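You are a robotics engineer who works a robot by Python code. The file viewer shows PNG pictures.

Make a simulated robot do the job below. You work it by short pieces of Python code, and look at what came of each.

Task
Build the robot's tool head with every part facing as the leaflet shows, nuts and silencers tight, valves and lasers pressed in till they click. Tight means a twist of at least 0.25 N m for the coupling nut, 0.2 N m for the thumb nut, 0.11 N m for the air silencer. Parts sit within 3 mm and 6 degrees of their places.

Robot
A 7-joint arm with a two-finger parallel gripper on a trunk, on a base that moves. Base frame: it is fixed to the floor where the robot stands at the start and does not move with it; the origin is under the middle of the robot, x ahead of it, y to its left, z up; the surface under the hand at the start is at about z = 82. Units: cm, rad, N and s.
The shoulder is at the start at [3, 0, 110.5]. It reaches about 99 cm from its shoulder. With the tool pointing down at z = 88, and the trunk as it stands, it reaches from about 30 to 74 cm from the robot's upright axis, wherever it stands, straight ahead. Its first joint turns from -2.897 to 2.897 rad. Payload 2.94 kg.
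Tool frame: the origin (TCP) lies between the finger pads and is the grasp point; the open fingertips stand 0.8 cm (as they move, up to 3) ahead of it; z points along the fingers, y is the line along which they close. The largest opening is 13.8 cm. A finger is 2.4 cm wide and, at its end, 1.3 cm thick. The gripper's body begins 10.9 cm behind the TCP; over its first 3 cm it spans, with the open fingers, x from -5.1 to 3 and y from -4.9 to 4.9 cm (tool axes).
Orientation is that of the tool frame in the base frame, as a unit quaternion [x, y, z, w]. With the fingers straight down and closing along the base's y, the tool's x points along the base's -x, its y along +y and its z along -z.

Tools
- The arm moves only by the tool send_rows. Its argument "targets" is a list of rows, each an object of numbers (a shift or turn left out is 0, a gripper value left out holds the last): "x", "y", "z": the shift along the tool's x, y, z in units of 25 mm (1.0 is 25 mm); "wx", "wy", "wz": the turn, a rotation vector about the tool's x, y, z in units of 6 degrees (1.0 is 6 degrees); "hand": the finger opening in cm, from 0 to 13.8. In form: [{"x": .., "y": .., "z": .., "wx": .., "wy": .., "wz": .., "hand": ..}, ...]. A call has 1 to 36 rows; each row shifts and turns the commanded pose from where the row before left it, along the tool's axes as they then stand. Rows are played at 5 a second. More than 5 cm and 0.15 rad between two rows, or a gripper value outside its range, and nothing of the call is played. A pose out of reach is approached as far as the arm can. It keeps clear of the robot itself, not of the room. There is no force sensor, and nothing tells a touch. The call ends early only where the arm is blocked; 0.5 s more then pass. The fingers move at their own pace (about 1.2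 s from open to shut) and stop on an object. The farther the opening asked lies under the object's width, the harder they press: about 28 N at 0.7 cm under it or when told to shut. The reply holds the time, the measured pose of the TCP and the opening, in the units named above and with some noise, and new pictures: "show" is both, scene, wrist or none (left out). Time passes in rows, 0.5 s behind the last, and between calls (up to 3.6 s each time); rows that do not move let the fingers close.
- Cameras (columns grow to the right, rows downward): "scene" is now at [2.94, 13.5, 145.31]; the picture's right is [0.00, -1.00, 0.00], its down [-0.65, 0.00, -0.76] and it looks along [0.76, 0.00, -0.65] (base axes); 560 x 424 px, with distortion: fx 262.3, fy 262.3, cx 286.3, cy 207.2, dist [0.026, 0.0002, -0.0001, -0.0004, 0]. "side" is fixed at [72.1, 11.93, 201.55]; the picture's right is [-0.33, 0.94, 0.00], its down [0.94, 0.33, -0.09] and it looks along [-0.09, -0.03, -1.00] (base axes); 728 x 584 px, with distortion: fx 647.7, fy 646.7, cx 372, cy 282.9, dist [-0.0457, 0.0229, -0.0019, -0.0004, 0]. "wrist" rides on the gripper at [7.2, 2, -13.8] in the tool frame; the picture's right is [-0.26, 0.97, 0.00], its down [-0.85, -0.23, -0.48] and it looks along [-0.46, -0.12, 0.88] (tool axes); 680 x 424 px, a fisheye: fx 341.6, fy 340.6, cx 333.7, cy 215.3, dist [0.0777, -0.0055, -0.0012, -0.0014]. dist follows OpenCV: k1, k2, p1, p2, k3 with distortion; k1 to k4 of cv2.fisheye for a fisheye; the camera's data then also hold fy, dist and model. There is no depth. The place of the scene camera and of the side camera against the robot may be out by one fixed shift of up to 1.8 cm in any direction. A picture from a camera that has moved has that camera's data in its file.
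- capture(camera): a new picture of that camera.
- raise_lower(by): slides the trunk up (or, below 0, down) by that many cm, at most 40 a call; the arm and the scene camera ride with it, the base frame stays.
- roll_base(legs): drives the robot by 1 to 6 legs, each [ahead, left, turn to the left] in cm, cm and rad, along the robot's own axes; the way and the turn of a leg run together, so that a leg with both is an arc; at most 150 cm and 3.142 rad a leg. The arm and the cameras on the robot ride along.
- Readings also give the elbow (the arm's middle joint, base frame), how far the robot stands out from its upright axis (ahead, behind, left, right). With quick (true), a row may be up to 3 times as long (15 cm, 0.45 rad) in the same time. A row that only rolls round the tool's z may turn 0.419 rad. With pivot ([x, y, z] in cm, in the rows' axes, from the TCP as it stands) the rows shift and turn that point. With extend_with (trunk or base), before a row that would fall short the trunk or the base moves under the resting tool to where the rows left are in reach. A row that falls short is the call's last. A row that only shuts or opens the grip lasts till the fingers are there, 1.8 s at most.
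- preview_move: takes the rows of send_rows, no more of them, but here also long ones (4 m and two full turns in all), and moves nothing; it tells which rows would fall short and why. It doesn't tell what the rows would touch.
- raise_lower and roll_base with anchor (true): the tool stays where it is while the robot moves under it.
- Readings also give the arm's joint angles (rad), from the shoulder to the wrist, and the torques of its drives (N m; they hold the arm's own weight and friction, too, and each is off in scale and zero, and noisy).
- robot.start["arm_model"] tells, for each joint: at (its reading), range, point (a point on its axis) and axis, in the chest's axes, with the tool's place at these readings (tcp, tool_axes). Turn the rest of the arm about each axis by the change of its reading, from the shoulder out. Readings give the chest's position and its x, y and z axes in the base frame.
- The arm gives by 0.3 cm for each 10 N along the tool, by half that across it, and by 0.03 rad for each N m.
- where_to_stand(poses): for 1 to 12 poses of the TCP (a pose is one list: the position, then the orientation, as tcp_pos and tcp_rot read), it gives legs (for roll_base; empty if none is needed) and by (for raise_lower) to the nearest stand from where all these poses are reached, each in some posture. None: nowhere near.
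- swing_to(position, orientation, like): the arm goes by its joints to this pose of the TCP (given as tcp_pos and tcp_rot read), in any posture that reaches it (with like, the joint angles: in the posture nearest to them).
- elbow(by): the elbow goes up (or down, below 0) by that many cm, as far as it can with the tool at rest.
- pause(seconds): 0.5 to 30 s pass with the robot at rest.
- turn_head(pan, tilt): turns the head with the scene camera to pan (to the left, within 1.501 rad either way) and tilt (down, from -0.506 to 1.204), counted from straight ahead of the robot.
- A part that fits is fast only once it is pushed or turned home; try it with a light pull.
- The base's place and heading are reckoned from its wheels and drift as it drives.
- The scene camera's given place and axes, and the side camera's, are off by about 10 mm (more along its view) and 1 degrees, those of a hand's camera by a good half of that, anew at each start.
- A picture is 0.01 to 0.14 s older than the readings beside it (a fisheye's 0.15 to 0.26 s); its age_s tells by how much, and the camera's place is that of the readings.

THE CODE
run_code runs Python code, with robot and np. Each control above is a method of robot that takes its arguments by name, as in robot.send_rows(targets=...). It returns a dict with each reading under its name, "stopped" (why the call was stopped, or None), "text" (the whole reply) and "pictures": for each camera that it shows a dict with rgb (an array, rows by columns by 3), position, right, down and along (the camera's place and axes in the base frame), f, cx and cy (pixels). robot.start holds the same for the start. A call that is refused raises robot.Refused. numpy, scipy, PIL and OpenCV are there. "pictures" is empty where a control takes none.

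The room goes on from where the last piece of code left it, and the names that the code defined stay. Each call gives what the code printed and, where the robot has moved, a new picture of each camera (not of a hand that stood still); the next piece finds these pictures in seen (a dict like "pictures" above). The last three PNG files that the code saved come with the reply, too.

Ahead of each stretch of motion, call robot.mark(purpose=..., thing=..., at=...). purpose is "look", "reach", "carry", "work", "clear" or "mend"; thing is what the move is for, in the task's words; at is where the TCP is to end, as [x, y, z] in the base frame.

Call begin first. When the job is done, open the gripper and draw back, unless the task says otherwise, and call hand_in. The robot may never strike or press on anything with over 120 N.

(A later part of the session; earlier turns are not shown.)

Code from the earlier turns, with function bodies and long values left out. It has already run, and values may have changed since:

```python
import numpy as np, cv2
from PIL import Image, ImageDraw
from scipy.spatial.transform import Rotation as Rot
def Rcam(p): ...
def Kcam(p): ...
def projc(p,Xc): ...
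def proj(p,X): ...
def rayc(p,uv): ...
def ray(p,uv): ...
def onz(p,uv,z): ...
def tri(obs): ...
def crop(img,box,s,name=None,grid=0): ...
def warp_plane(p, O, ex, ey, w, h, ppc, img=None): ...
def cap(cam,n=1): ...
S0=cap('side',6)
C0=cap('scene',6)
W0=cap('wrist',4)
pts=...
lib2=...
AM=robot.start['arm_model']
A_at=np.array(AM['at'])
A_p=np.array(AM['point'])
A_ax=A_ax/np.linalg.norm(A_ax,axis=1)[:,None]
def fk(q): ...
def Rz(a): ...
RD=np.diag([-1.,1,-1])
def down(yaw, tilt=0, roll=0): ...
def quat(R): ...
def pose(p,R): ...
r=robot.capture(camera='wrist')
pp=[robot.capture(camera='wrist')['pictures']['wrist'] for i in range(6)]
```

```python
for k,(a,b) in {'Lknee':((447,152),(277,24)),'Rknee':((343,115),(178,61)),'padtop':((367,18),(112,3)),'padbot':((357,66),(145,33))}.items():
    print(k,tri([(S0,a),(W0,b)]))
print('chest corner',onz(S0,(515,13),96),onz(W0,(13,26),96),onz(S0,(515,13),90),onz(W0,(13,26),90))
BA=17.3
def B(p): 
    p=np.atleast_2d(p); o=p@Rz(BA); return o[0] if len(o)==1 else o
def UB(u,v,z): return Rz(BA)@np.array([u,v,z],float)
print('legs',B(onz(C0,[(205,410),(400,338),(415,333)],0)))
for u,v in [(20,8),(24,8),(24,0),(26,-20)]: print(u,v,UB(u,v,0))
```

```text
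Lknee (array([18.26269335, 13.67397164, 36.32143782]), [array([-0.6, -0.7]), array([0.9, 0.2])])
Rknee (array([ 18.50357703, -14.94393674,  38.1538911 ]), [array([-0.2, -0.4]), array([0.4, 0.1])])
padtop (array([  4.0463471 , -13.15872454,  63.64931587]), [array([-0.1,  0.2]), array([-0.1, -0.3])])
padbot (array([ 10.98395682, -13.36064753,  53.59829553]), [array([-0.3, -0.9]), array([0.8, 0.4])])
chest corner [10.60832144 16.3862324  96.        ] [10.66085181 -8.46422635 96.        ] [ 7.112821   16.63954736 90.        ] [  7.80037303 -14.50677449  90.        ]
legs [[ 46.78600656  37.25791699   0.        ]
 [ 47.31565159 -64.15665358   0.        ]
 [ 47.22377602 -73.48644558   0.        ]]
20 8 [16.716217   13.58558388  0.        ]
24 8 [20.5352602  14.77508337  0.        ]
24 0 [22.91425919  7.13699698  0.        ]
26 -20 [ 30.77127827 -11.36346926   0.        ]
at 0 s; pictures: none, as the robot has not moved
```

```python
lib3=r'''
def Rq(q): return Rot.from_quat(q).as_matrix()
def ypr(R):
    e=Rot.from_matrix(R@RD).as_euler('ZYX',degrees=True); return np.array([e[0],-e[1],e[2]])
class St: pass
st=St(); st.log=[]
def upd(r):
    st.r=r; st.p=np.array(r['tcp_pos'],float); st.R=Rq(r['tcp_rot']); st.q=np.array(r['joint angles']); st.tq=np.array(r['joint torques']); st.w=r['width']
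    st.log.append({k:v for k,v in r.items() if k not in('pictures','text','arm_model')})
def b6(p,R,ref=None):
    e=ypr(Rz(-BA)@R)
    if ref is not None: e[0]+=360*np.round((ref-e[0])/360)
    return np.r_[B(p),e]
def pR(x): return UB(*x[:3]),Rz(BA)@down(*x[3:6])
def now(): return b6(st.p,st.R,st.c[3])
def sync(): st.c=now()
def show(tag=''):
    print(tag,'t',st.r['time_s'],'at',now().round(2).tolist(),'err',(now()-st.c).round(2).tolist(),'w',st.w,'stop',st.r['stopped'])
    print('   q',st.q.round(2).tolist(),'tq',st.tq.tolist(),'chest z',st.r['chest position'][2])
def plan(wps,T=0.6,start=None,hand=None):
    # wps: list of (x6, speed cm/s, hand or None); bench axes u,v,z,yaw,tilt,roll
    x=np.r_[st.c if start is None else start, st.h if hand is None else hand]; dt=0.02; X=[x]
    for wp in wps:
        y=np.r_[wp[0],x[6] if len(wp)<3 or wp[2] is None else wp[2]]; v=wp[1]
        d=np.linalg.norm(y[:3]-x[:3]); a=np.radians(np.linalg.norm(y[3:6]-x[3:6]))
        n=max(1,int(np.ceil(max(d/v,a/0.68,abs(y[6]-x[6])/11)/dt)))
        X+= [x+(y-x)*(i+1)/n for i in range(n)]; x=y
    X=np.array(X); k=max(1,int(round(T/dt)))
    Xp=np.r_[np.repeat(X[:1],k-1,0),X,np.repeat(X[-1:],k-1,0)]
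    Xs=np.stack([np.convolve(Xp[:,j],np.ones(k)/k,'valid') for j in range(7)],1)
    N=max(1,int(np.ceil((len(Xs)-1)*dt/0.2-1e-6))); t=np.linspace(0,len(Xs)-1,N+1)
    return np.stack([np.interp(t,np.arange(len(Xs)),Xs[:,j]) for j in range(7)],1)
def rows_of(X):
    rows=[]
    for a,b in zip(X[:-1],X[1:]):
        p0,R0=pR(a);p1,R1=pR(b)
        d=R0.T@(p1-p0)/2.5; w=Rot.from_matrix(R0.T@R1).as_rotvec()/np.radians(6)
        r={k:float(round(v,6)) for k,v in zip(('x','y','z','wx','wy','wz'),np.r_[d,w])}
        if abs(b[6]-a[6])>1e-6: r['hand']=float(np.clip(round(b[6],3),0,13.8))
        rows.append(r)
    return rows
def play(X,**kw):
    rows=rows_of(X); n=len(rows); k=int(np.ceil(n/36)); idx=np.linspace(0,n,k+1).round().astype(int)
    for i,j in zip(idx[:-1],idx[1:]):
        r=robot.send_rows(targets=rows[i:j],**kw); upd(r); st.c=X[j][:6].copy(); st.h=X[j][6]
        if r['stopped']:
            print('STOPPED',r['text']); sync(); raise RuntimeError('stopped')
    return r
def go(wps,T=0.6,**kw): return play(plan(wps,T),**kw)
def prev(wps,T=0.6):
    X=plan(wps,T); s=int(np.ceil((len(X)-1)/36)); Y=X[::s] if (len(X)-1)%s==0 else np.r_[X[::s],X[-1:]]
    r=robot.preview_move(targets=rows_of(Y)); print(len(X)-1,'rows:',r['text'])
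def mark(purpose,thing,x): robot.mark(purpose=purpose,thing=thing,at=[float(round(a,2)) for a in UB(*x[:3])])
def grip(h):
    r=robot.send_rows(targets=[{'hand':float(h)}]); upd(r); st.h=h; return r
'''
exec(lib3); open('lib3.py','w').write(lib3)
upd(robot.start); st.c=b6(st.p,st.R); st.h=13.8; show()
# nominal mount of the hand camera
Rtc0=st.R.T@Rcam(W0); ttc0=st.R.T@(W0['position']-st.p); print(Rtc0.round(4),ttc0)
def camat(x,Rtc=None,ttc=None):
    p,R=pR(x); c=dict(W0); Rc=R@(Rtc0 if Rtc is None else Rtc); c['position']=p+R@(ttc0 if ttc is None else ttc)
    c['right'],c['down'],c['along']=Rc.T; return c
LBL=np.array([64.03,52.27,82.3]);LBR=np.array([76.16,11.83,82.6]);LTR=np.array([90.7,16.36,108.4])
print(B(LBL),B(LBR),B(LTR))
def simleaf(x,name):
    c=camat(x); im=W0['rgb'].copy()
    for i in range(6):
        uv=proj(c,[LBL+(LBR-LBL)*i/5+(LTR-LBR)*t for t in np.linspace(0,1,20)]); cv2.polylines(im,[uv.astype(np.int32)],False,(255,0,0),1)
    for t in (0,.3,.6,.9,1):
        uv=proj(c,[LBL+(LBR-LBL)*i+(LTR-LBR)*t for i in np.linspace(0,1,20)]); cv2.polylines(im,[uv.astype(np.int32)],False,(255,0,0),1)
    n=np.cross(LBR-LBL,LTR-LBR); n/=np.linalg.norm(n); p,R=pR(x)
    print(name,'cam',B(c['position']).round(1),'dist',(c['position']-LBL)@n,'tips',[(p+R@[0,s*8,1]-LBL)@n for s in(-1,1)])
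    return im
Image.fromarray(np.r_[simleaf([77.5,17,101.5,10,42,0],'1'),simleaf([77.5,0,101.5,10,42,0],'2')]).save('a.png')
```

```text
t 0.0 at [40.02, 12.89, 116.61, -17.3, 0.11, 0.0] err [0.0, 0.0, 0.0, 0.0, 0.0, 0.0] w 13.8 stop None
   q [-0.6, 0.03, 0.06, 1.71, -0.0, 1.4, 0.66] tq [0.61, -10.67, -0.28, -8.07, 0.11, -0.22, -0.07] chest z 110.53
[[-2.620e-01 -8.496e-01 -4.579e-01]
 [ 9.651e-01 -2.302e-01 -1.251e-01]
 [ 8.000e-04 -4.747e-01  8.801e-01]] [  7.27232543   2.01       -13.84457233]
[76.67711866 30.8644338  82.3       ] [ 76.23252725 -11.35325015  82.6       ] [ 91.46185745 -11.3520144  108.4       ]
1 cam [ 62.7  16.4 106.9] dist 24.363076073030598 tips [np.float64(6.634963873640177), np.float64(9.22719829902011)]
2 cam [ 62.7  -0.6 106.9] dist 24.147515625739707 tips [np.float64(6.4194034263492705), np.float64(9.011637851729219)]
at 0 s; pictures: a.png
```

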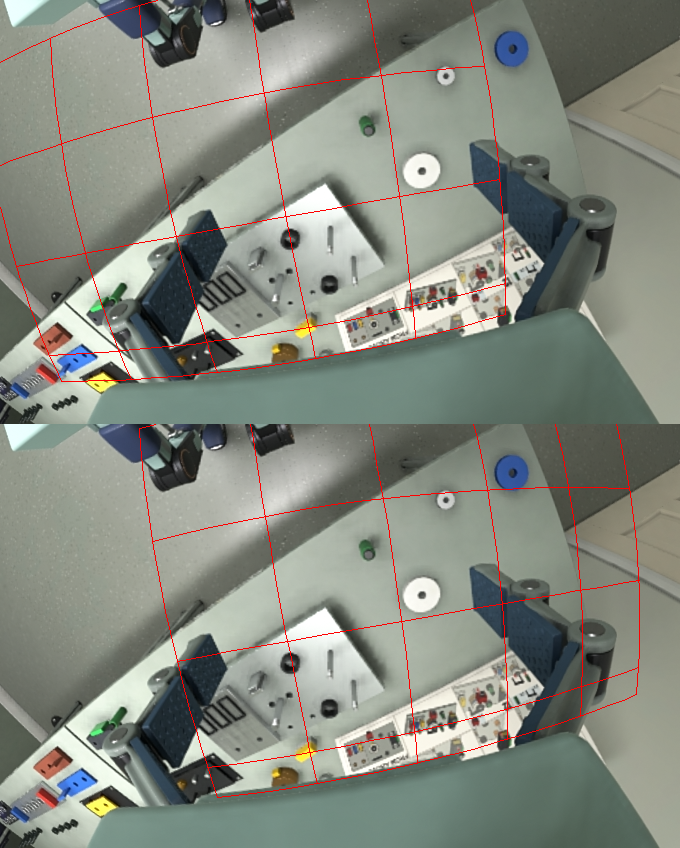

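```python
mark('reach','the bench with the tool head parts',[57.4,31.2,116.6])
r=robot.roll_base(legs=[[21.8,10.4,0.302]]); upd(r); print(r['text']); sync(); show()
print(B(r['robot x, y, heading'][:2]+[0]))
```

```text
time_s: 2.0
tcp_pos: [45.31, 47.12, 116.62]
tcp_rot: [-0.152, 0.988, 0.001, 0.001]
width: 13.8
joint angles: [-0.604, 0.031, 0.056, 1.709, -0.002, 1.401, 0.66]
joint torques: [0.83, -10.87, 0.01, -8.08, 0.2, -0.28, -0.09]
elbow: [25.25, 18.39, 146.53]
trunk travel left (down, up): [-32.5, 12.9]
robot x, y, heading: [20.1, 13.82, 0.303]
stands out: [39.5, 28.3, 33.5, 28.3]
chest position: [19.86, 13.66, 110.55]
chest axes: [[0.954, 0.2998, -0.0001], [-0.2998, 0.954, -0.0001], [0.0001, 0.0001, 1.0]]
head pan, tilt: [0.0, 0.714]
 t 2.0 at [57.27, 31.51, 116.62, 0.19, 0.13, 0.1] err [0.0, 0.0, 0.0, 0.0, 0.0, 0.0] w 13.8 stop None
   q [-0.6, 0.03, 0.06, 1.71, -0.0, 1.4, 0.66] tq [0.83, -10.87, 0.01, -8.08, 0.2, -0.28, -0.09] chest z 110.55
[23.30041283  7.21755928  0.        ]
at 2 s; pictures: scene, wrist, side
```

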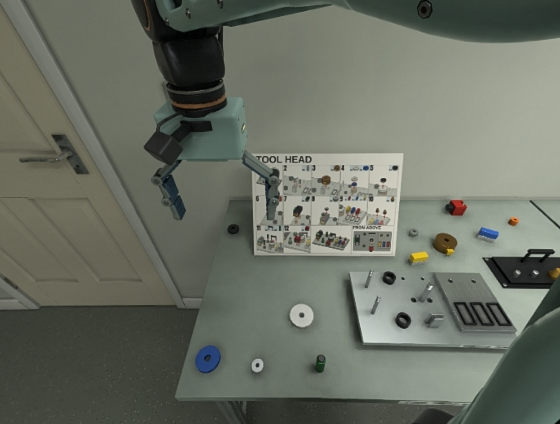

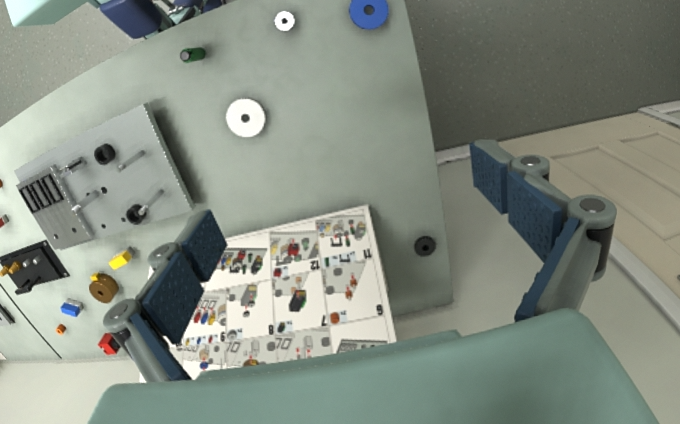

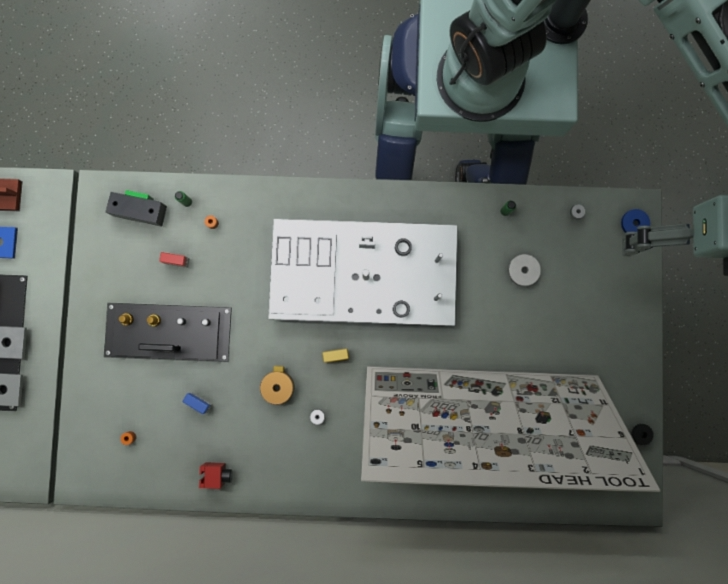

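```python
st.c[3:]=[0.1,0,0]
V={}
def snap(name,n=6):
    p=cap('wrist',n); p['x']=now(); p['c']=st.c.copy(); p['w']=st.w; p['tp']=st.p.copy(); p['tR']=st.R.copy(); p['q']=st.q.copy(); V[name]=p; return p
W0.update(x=b6(np.array(robot.start['tcp_pos']),Rq(robot.start['tcp_rot'])),w=13.8,tp=np.array(robot.start['tcp_pos']),tR=Rq(robot.start['tcp_rot'])); V['start']=W0
snap('A0'); CA=cap('scene',6)
x1=[76.5,15,100,10,40,0]
prev([(x1,18)])
mark('look','leaflet',x1)
go([(x1,18)]); show()
p=snap('L1',10)
def leafpic(p,name,ppc=36):
    ex=(LBR-LBL);w=np.linalg.norm(ex);ex=ex/w; ey=(LBR-LTR);h=np.linalg.norm(ey);ey=ey/h
    Image.fromarray(warp_plane(p,LBL-ey*h-ex,ex,ey,w+2,h+1,ppc)).save(name)
leafpic(p,'a.png')
```

```text
12 rows: every row is in reach
 t 7.3 at [76.73, 14.91, 99.95, 10.16, 39.8, -0.1] err [0.23, -0.09, -0.05, 0.16, -0.2, -0.1] w 13.8 stop None
   q [0.92, 0.35, 1.19, 2.3, -1.62, 0.29, 1.47] tq [0.44, -7.48, 2.01, -7.18, -0.31, -0.26, -0.01] chest z 110.54
at 7 s; pictures: scene, wrist, side, a.png
```

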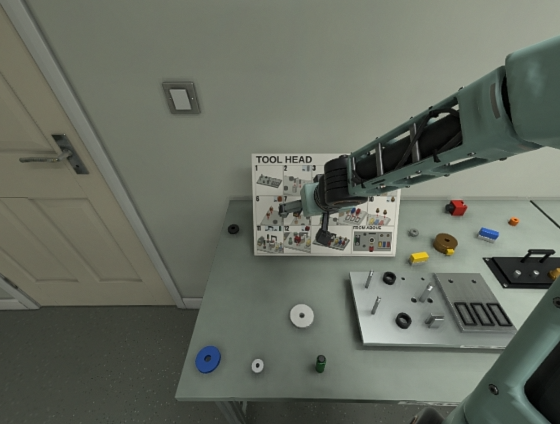

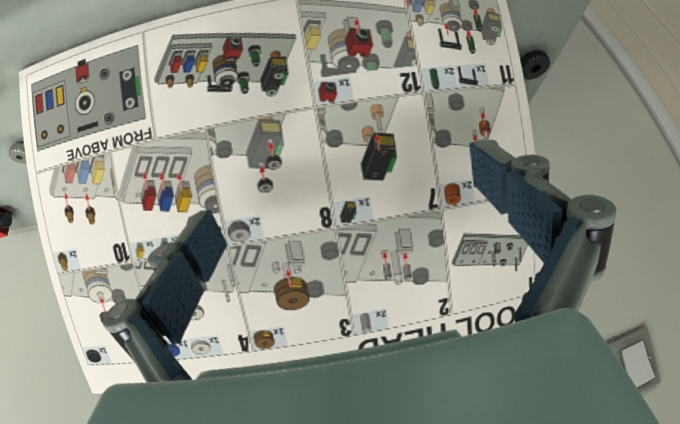

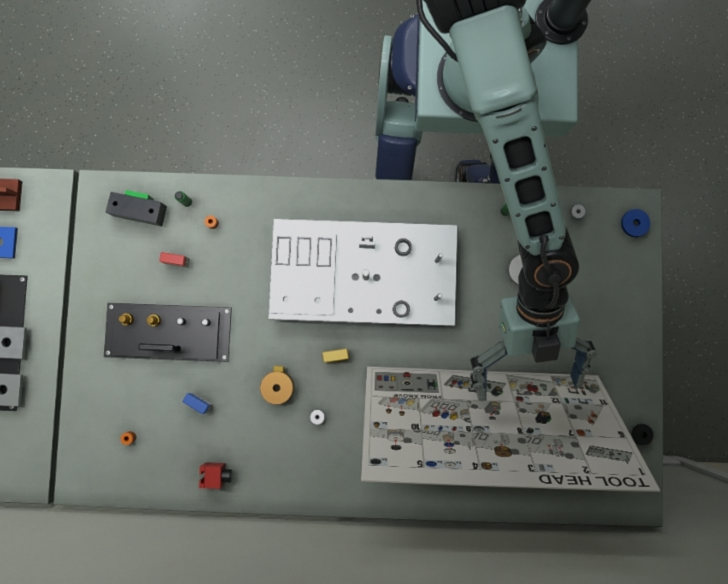

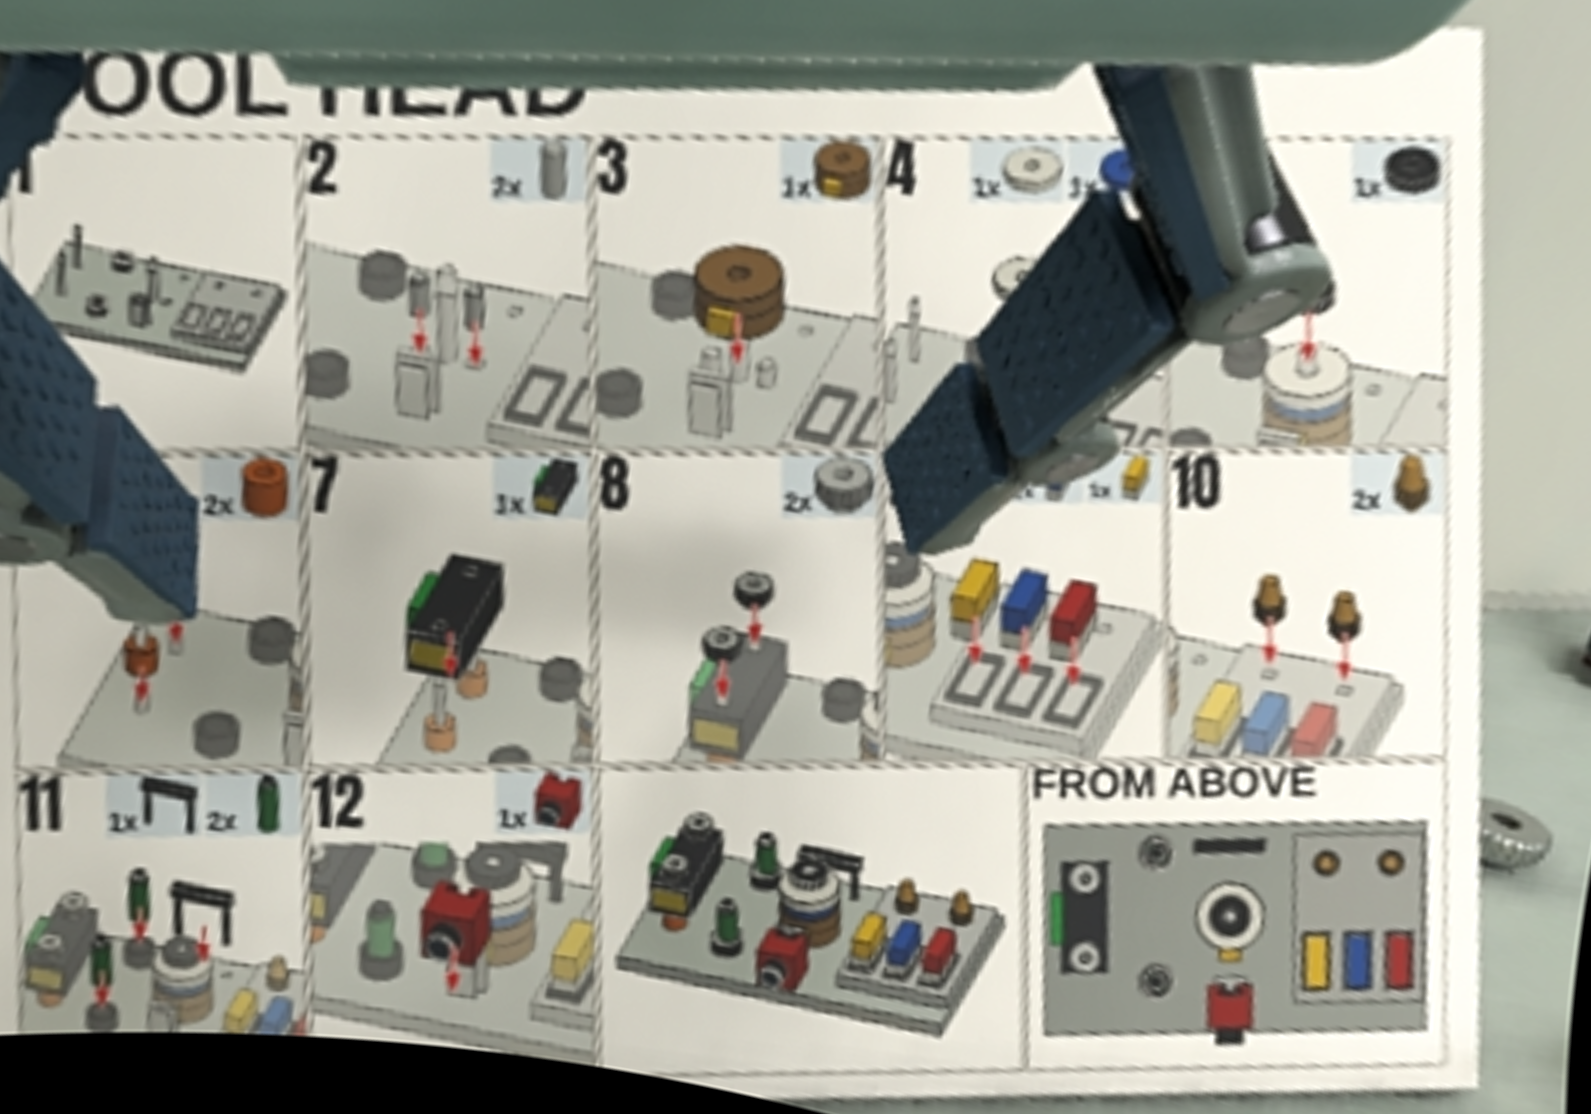

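```python
x=[60,-11,99,-20,0,0]
prev([(x,18)])
mark('reach','dowel pin',x)
go([(x,18)]); show()
p=snap('P1',10)
print(st.R.T@(p['position']-st.p), st.r['elbow'])
crop(p,(0,0,680,424),2.2,'a.png',20)
```

```text
12 rows: every row is in reach
 t 10.2 at [59.98, -11.02, 98.97, -19.71, -0.11, -0.12] err [-0.02, -0.02, -0.03, 0.29, -0.11, -0.12] w 13.8 stop None
   q [1.66, 0.64, 1.49, 2.09, -0.72, 1.12, 0.53] tq [0.71, -9.92, 4.37, -6.22, 0.18, -0.27, -0.04] chest z 110.57
[  7.13158524   2.0649964  -14.01031341] [31.01, -5.55, 139.23]
at 10 s; pictures: scene, wrist, side, a.png
```

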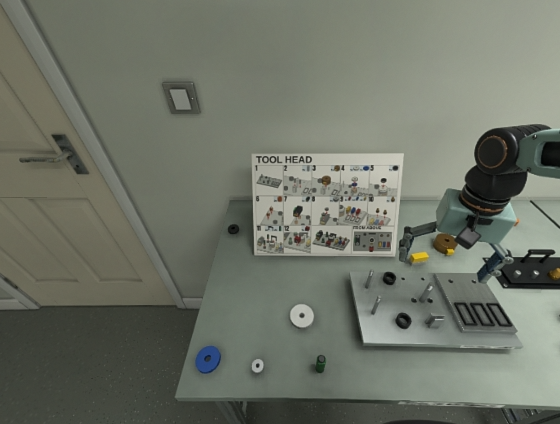

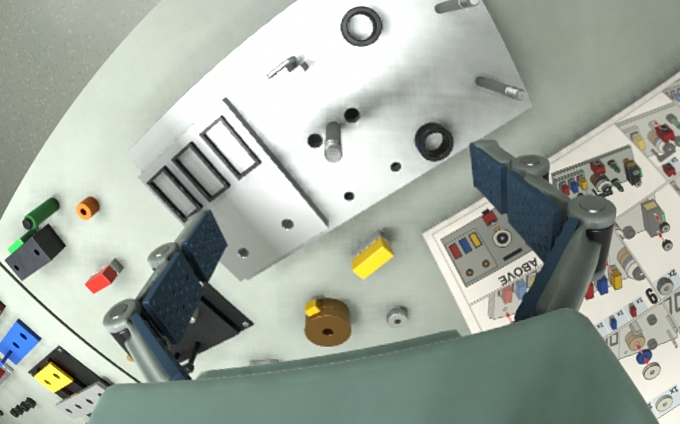

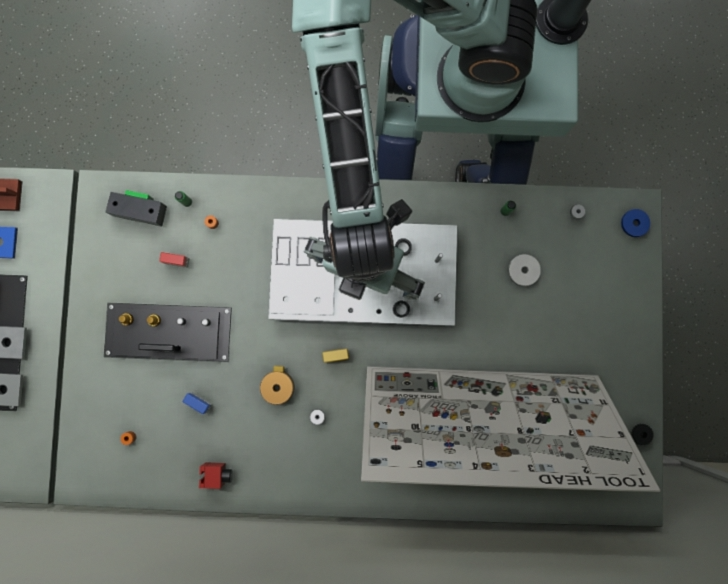

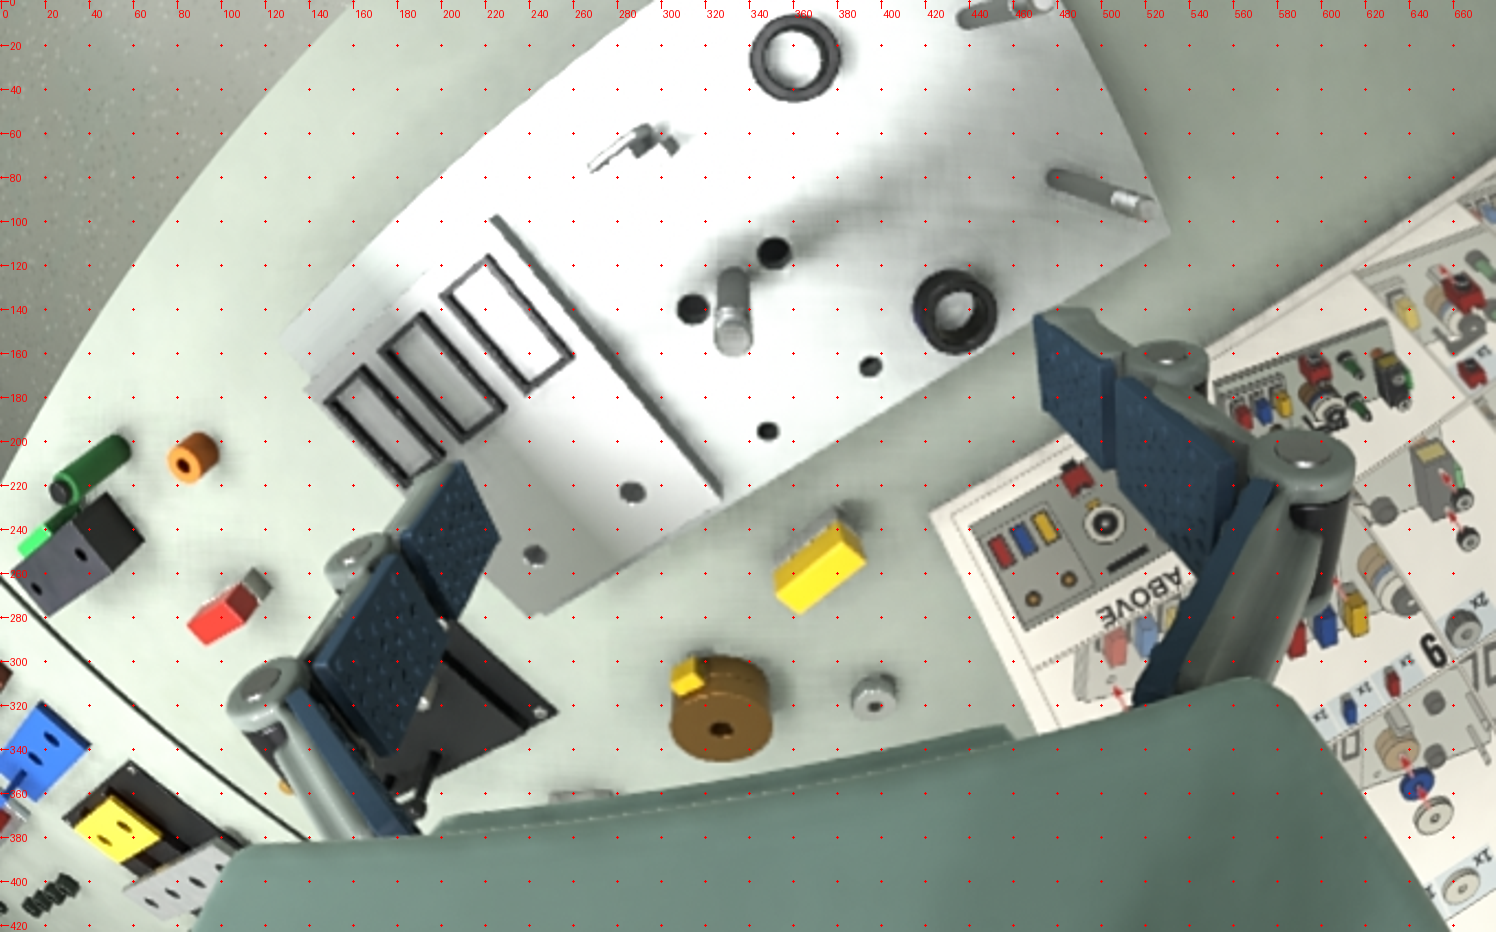

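```python
np.set_printoptions(suppress=True,linewidth=160)
Rtc_n=np.stack([[-0.262,0.9651,0],[-0.8486,-0.2302,-0.4764],[-0.4597,-0.1251,0.8792]],1)
ttc_n=np.array([7.2,2,-13.8])
def toolfromcam(p):
    R=Rcam(p)@Rtc_n.T; U,_,Vt=np.linalg.svd(R); R=U@Vt; return b6(p['position']-R@ttc_n,R)
def fkb(r):
    p,R,_,_=fk(np.array(r['joint angles'])); A=np.array(r['chest axes']).T; return b6(np.array(r['chest position'])+A@p,A@R)
for k,p in V.items(): print(k,p['x'].round(2),toolfromcam(p).round(2))
print('fk',fkb(st.r).round(2))
for i in range(4):
    r=robot.pause(seconds=0.5); upd(r); p=robot.capture(camera='wrist')['pictures']['wrist']
    print(r['time_s'],now().round(2),toolfromcam(p).round(2),fkb(r).round(2),r['joint angles'],r['joint torques'],r['chest position'])
p=V['P1']
crop(p,(280,80,470,215),7,'a.png',10)
crop(p,(130,90,330,290),6,'b.png',10)
crop(p,(250,0,540,120),5,'c.png',10)
```

```text
start [ 40.02  12.89 116.61 -17.3    0.11   0.  ] [ 39.93  12.93 116.64 -17.3   -0.    -0.01]
A0 [ 57.27  31.51 116.62   0.19   0.13   0.1 ] [ 57.37  31.49 116.73   0.13  -0.07  -0.1 ]
L1 [76.73 14.91 99.95 10.16 39.8  -0.1 ] [ 76.75  15.04 100.01  10.16  39.71  -0.06]
P1 [ 59.98 -11.02  98.97 -19.71  -0.11  -0.12] [ 60.05 -10.95  99.17 -19.71  -0.18  -0.  ]
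fk [ 60.05 -11.    99.07 -19.69  -0.16  -0.14]
10.7 [ 59.97 -11.03  98.96 -19.94  -0.11  -0.12] [ 60.05 -10.96  99.15 -19.91  -0.2    0.04] [ 60.04 -11.03  99.02 -20.    -0.18  -0.01] [1.656, 0.639, 1.487, 2.086, -0.721, 1.119, 0.531] [0.79, -8.79, 4.71, -5.82, 0.1, -0.17, -0.05] [19.91, 13.69, 110.56]
11.2 [ 59.97 -11.02  98.96 -19.94  -0.11  -0.12] [ 60.05 -10.96  99.15 -19.91  -0.2    0.04] [ 60.07 -10.97  99.06 -19.91  -0.11   0.01] [1.656, 0.639, 1.489, 2.086, -0.721, 1.119, 0.531] [0.52, -8.92, 4.65, -6.04, 0.14, -0.21, -0.06] [19.9, 13.69, 110.56]
11.7 [ 59.98 -11.02  98.96 -19.94  -0.11  -0.12] [ 60.05 -10.96  99.15 -19.91  -0.2    0.04] [ 60.07 -10.97  99.06 -19.91  -0.11   0.01] [1.656, 0.639, 1.489, 2.086, -0.721, 1.119, 0.531] [0.73, -9.3, 4.66, -5.61, 0.11, -0.2, -0.02] [19.9, 13.69, 110.56]
12.2 [ 59.97 -11.02  98.96 -19.94  -0.11  -0.12] [ 60.05 -10.96  99.15 -19.91  -0.2    0.04] [ 60.07 -10.97  99.06 -19.91  -0.11   0.01] [1.656, 0.639, 1.489, 2.086, -0.721, 1.119, 0.531] [0.91, -9.56, 5.08, -5.91, 0.12, -0.21, -0.07] [19.9, 13.69, 110.56]
at 12 s; pictures: scene, wrist, side, a.png, b.png, c.png
```

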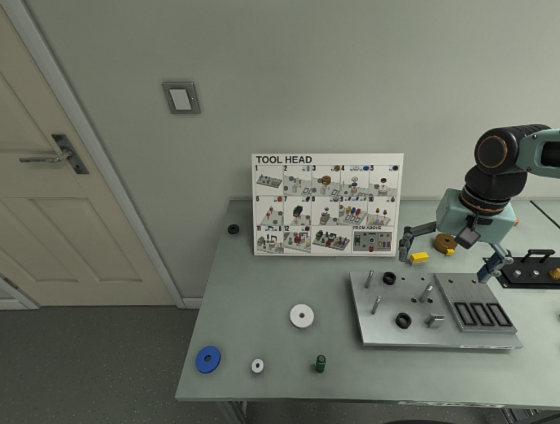

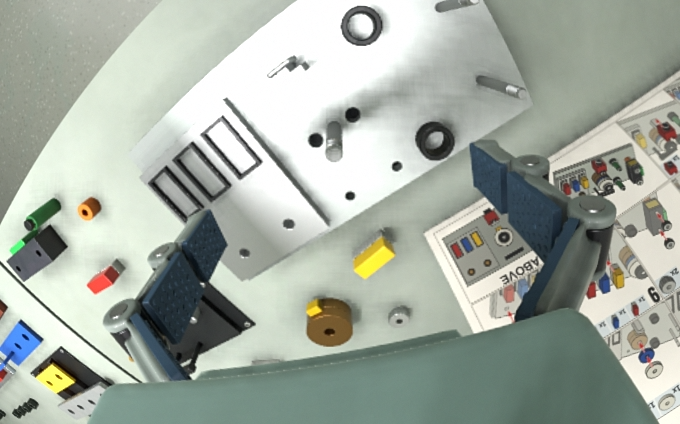

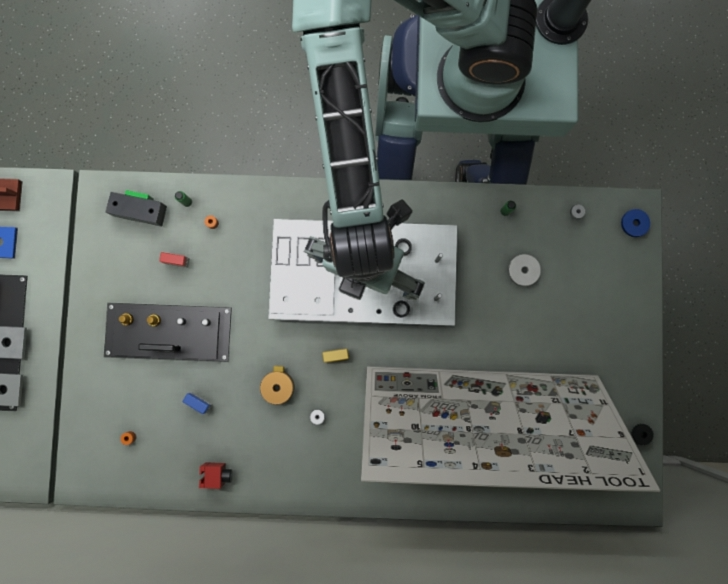

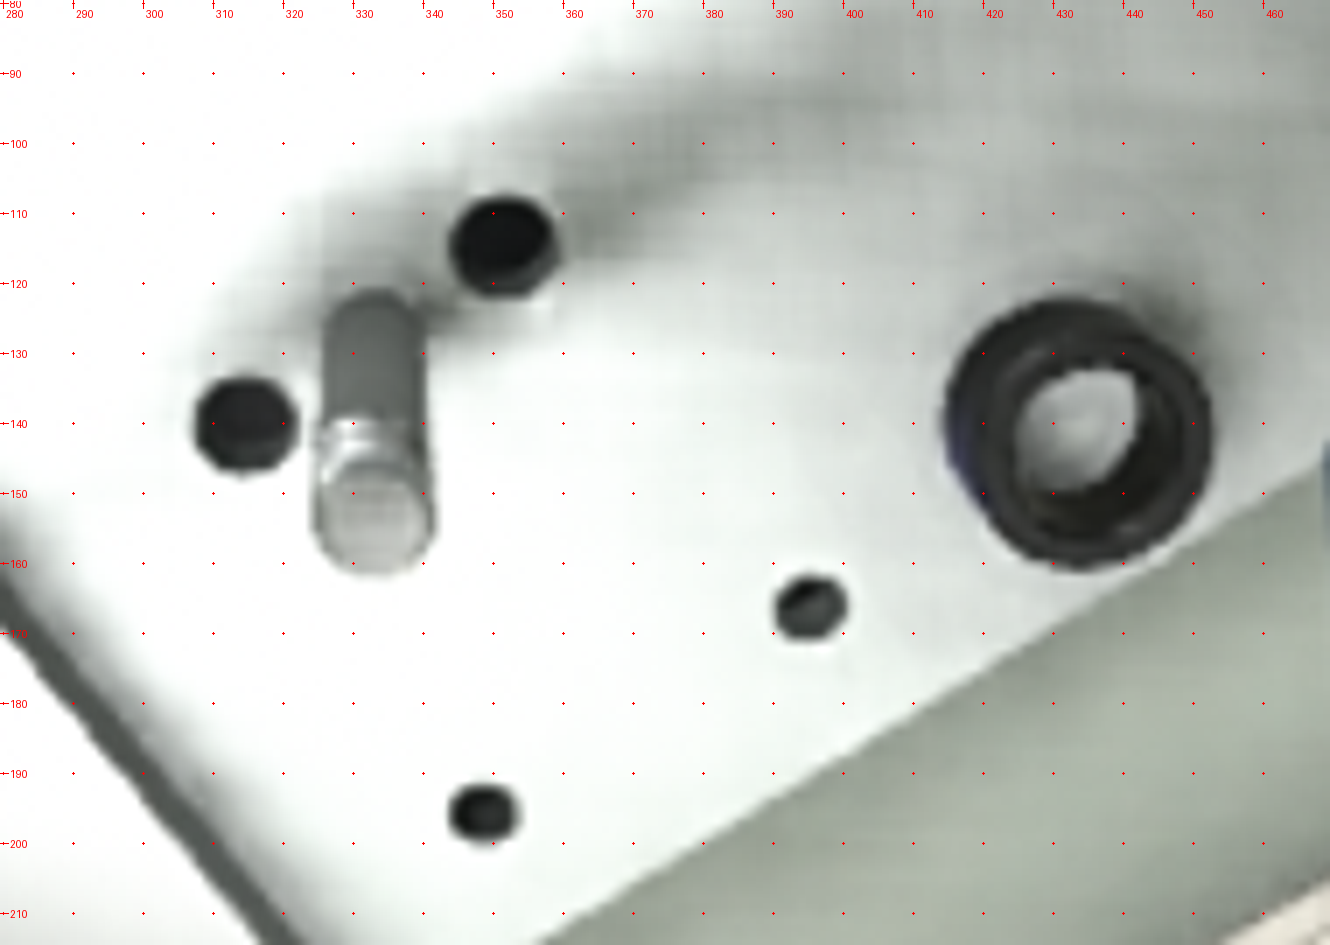

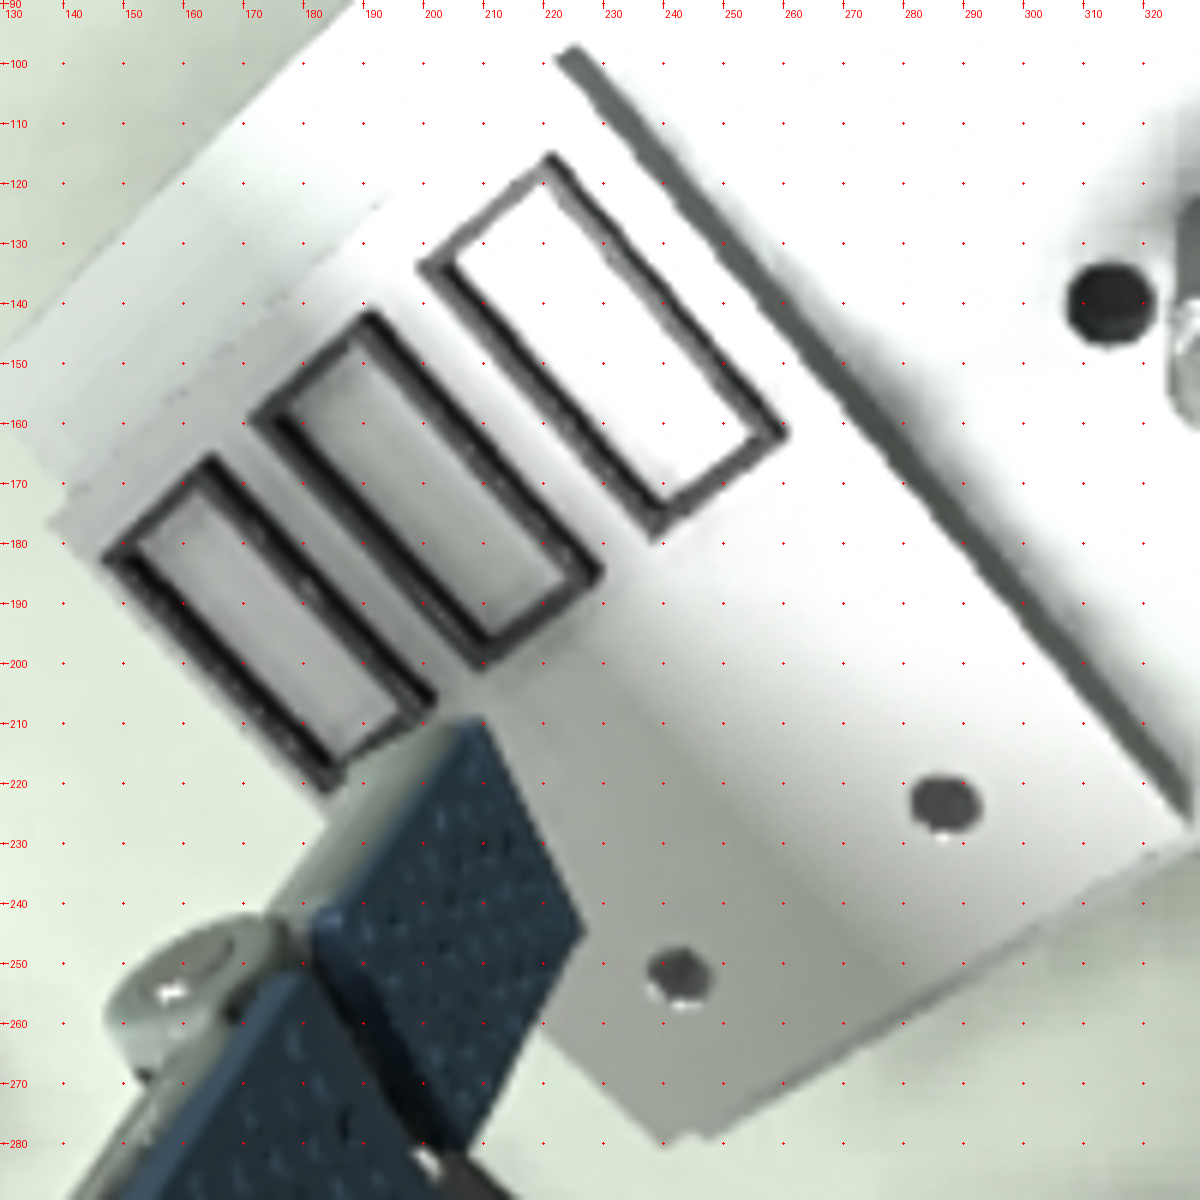

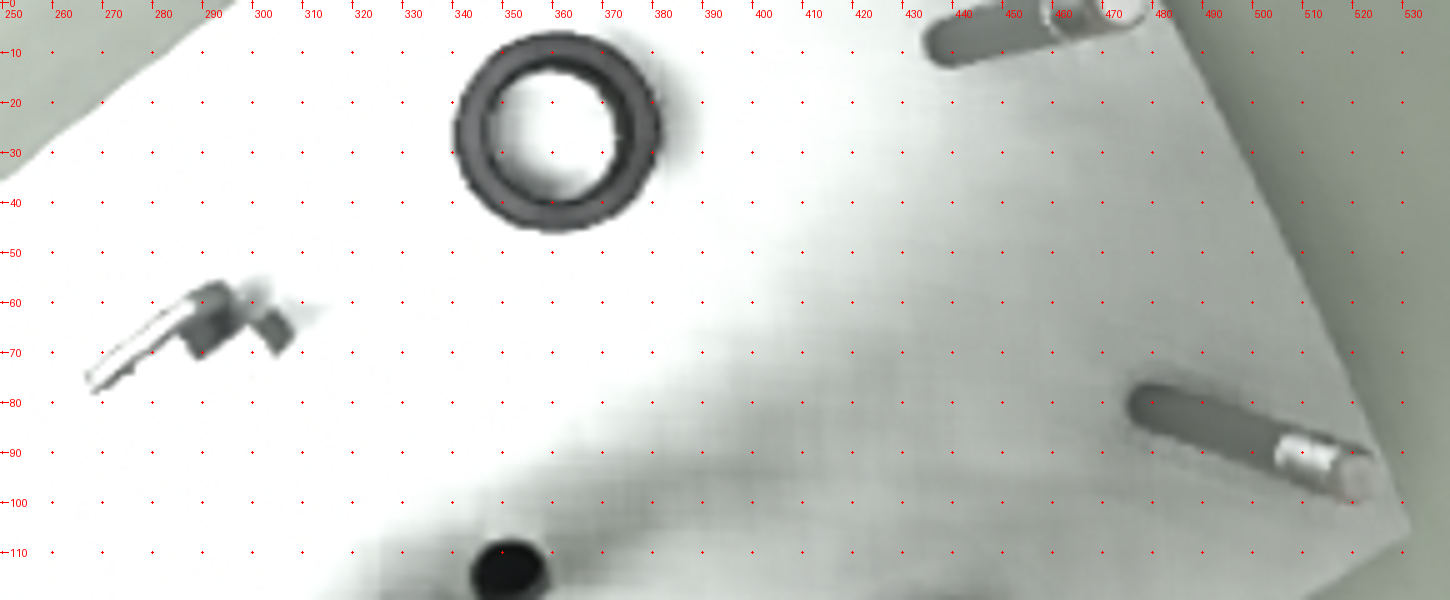

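```python
V['P1_old']=V['P1']; p=snap('P1',12)
def tproj(X,Rtc=None,ttc=None): return projc(W0,(np.atleast_2d(X)-(ttc_n if ttc is None else ttc))@(Rtc_n if Rtc is None else Rtc))
print(tproj([[1.2,-6.9,.8],[-1.2,-6.9,.8],[1.2,6.9,.8],[-1.2,6.9,.8]]))
def sheet(ims,name,cols=None):
    cols=cols or len(ims); w=max(i.width for i in ims);h=max(i.height for i in ims); rows=-(-len(ims)//cols)
    S=Image.new('RGB',(cols*(w+4),rows*(h+4)),(255,255,255))
    for k,i in enumerate(ims): S.paste(i,((k%cols)*(w+4),(k//cols)*(h+4)))
    S.save(name)
g=lambda im,gm=0.6:(255*(im/255.)**gm)
sheet([crop(g(p['rgb']),(150,195,240,295),8,None,10),crop(g(p['rgb']),(455,125,545,225),8,None,10)],'a.png')
crop(V['A0'],(0,90,210,310),6,'b.png',10)
crop(V['start'],(190,170,400,370),6,'c.png',10)
```

```text
[[196.22368801 218.91251696]
 [215.41412393 256.31253481]
 [470.11697309 150.71645777]
 [474.31379383 195.97498437]]
at 12 s; pictures: a.png, b.png, c.png
```

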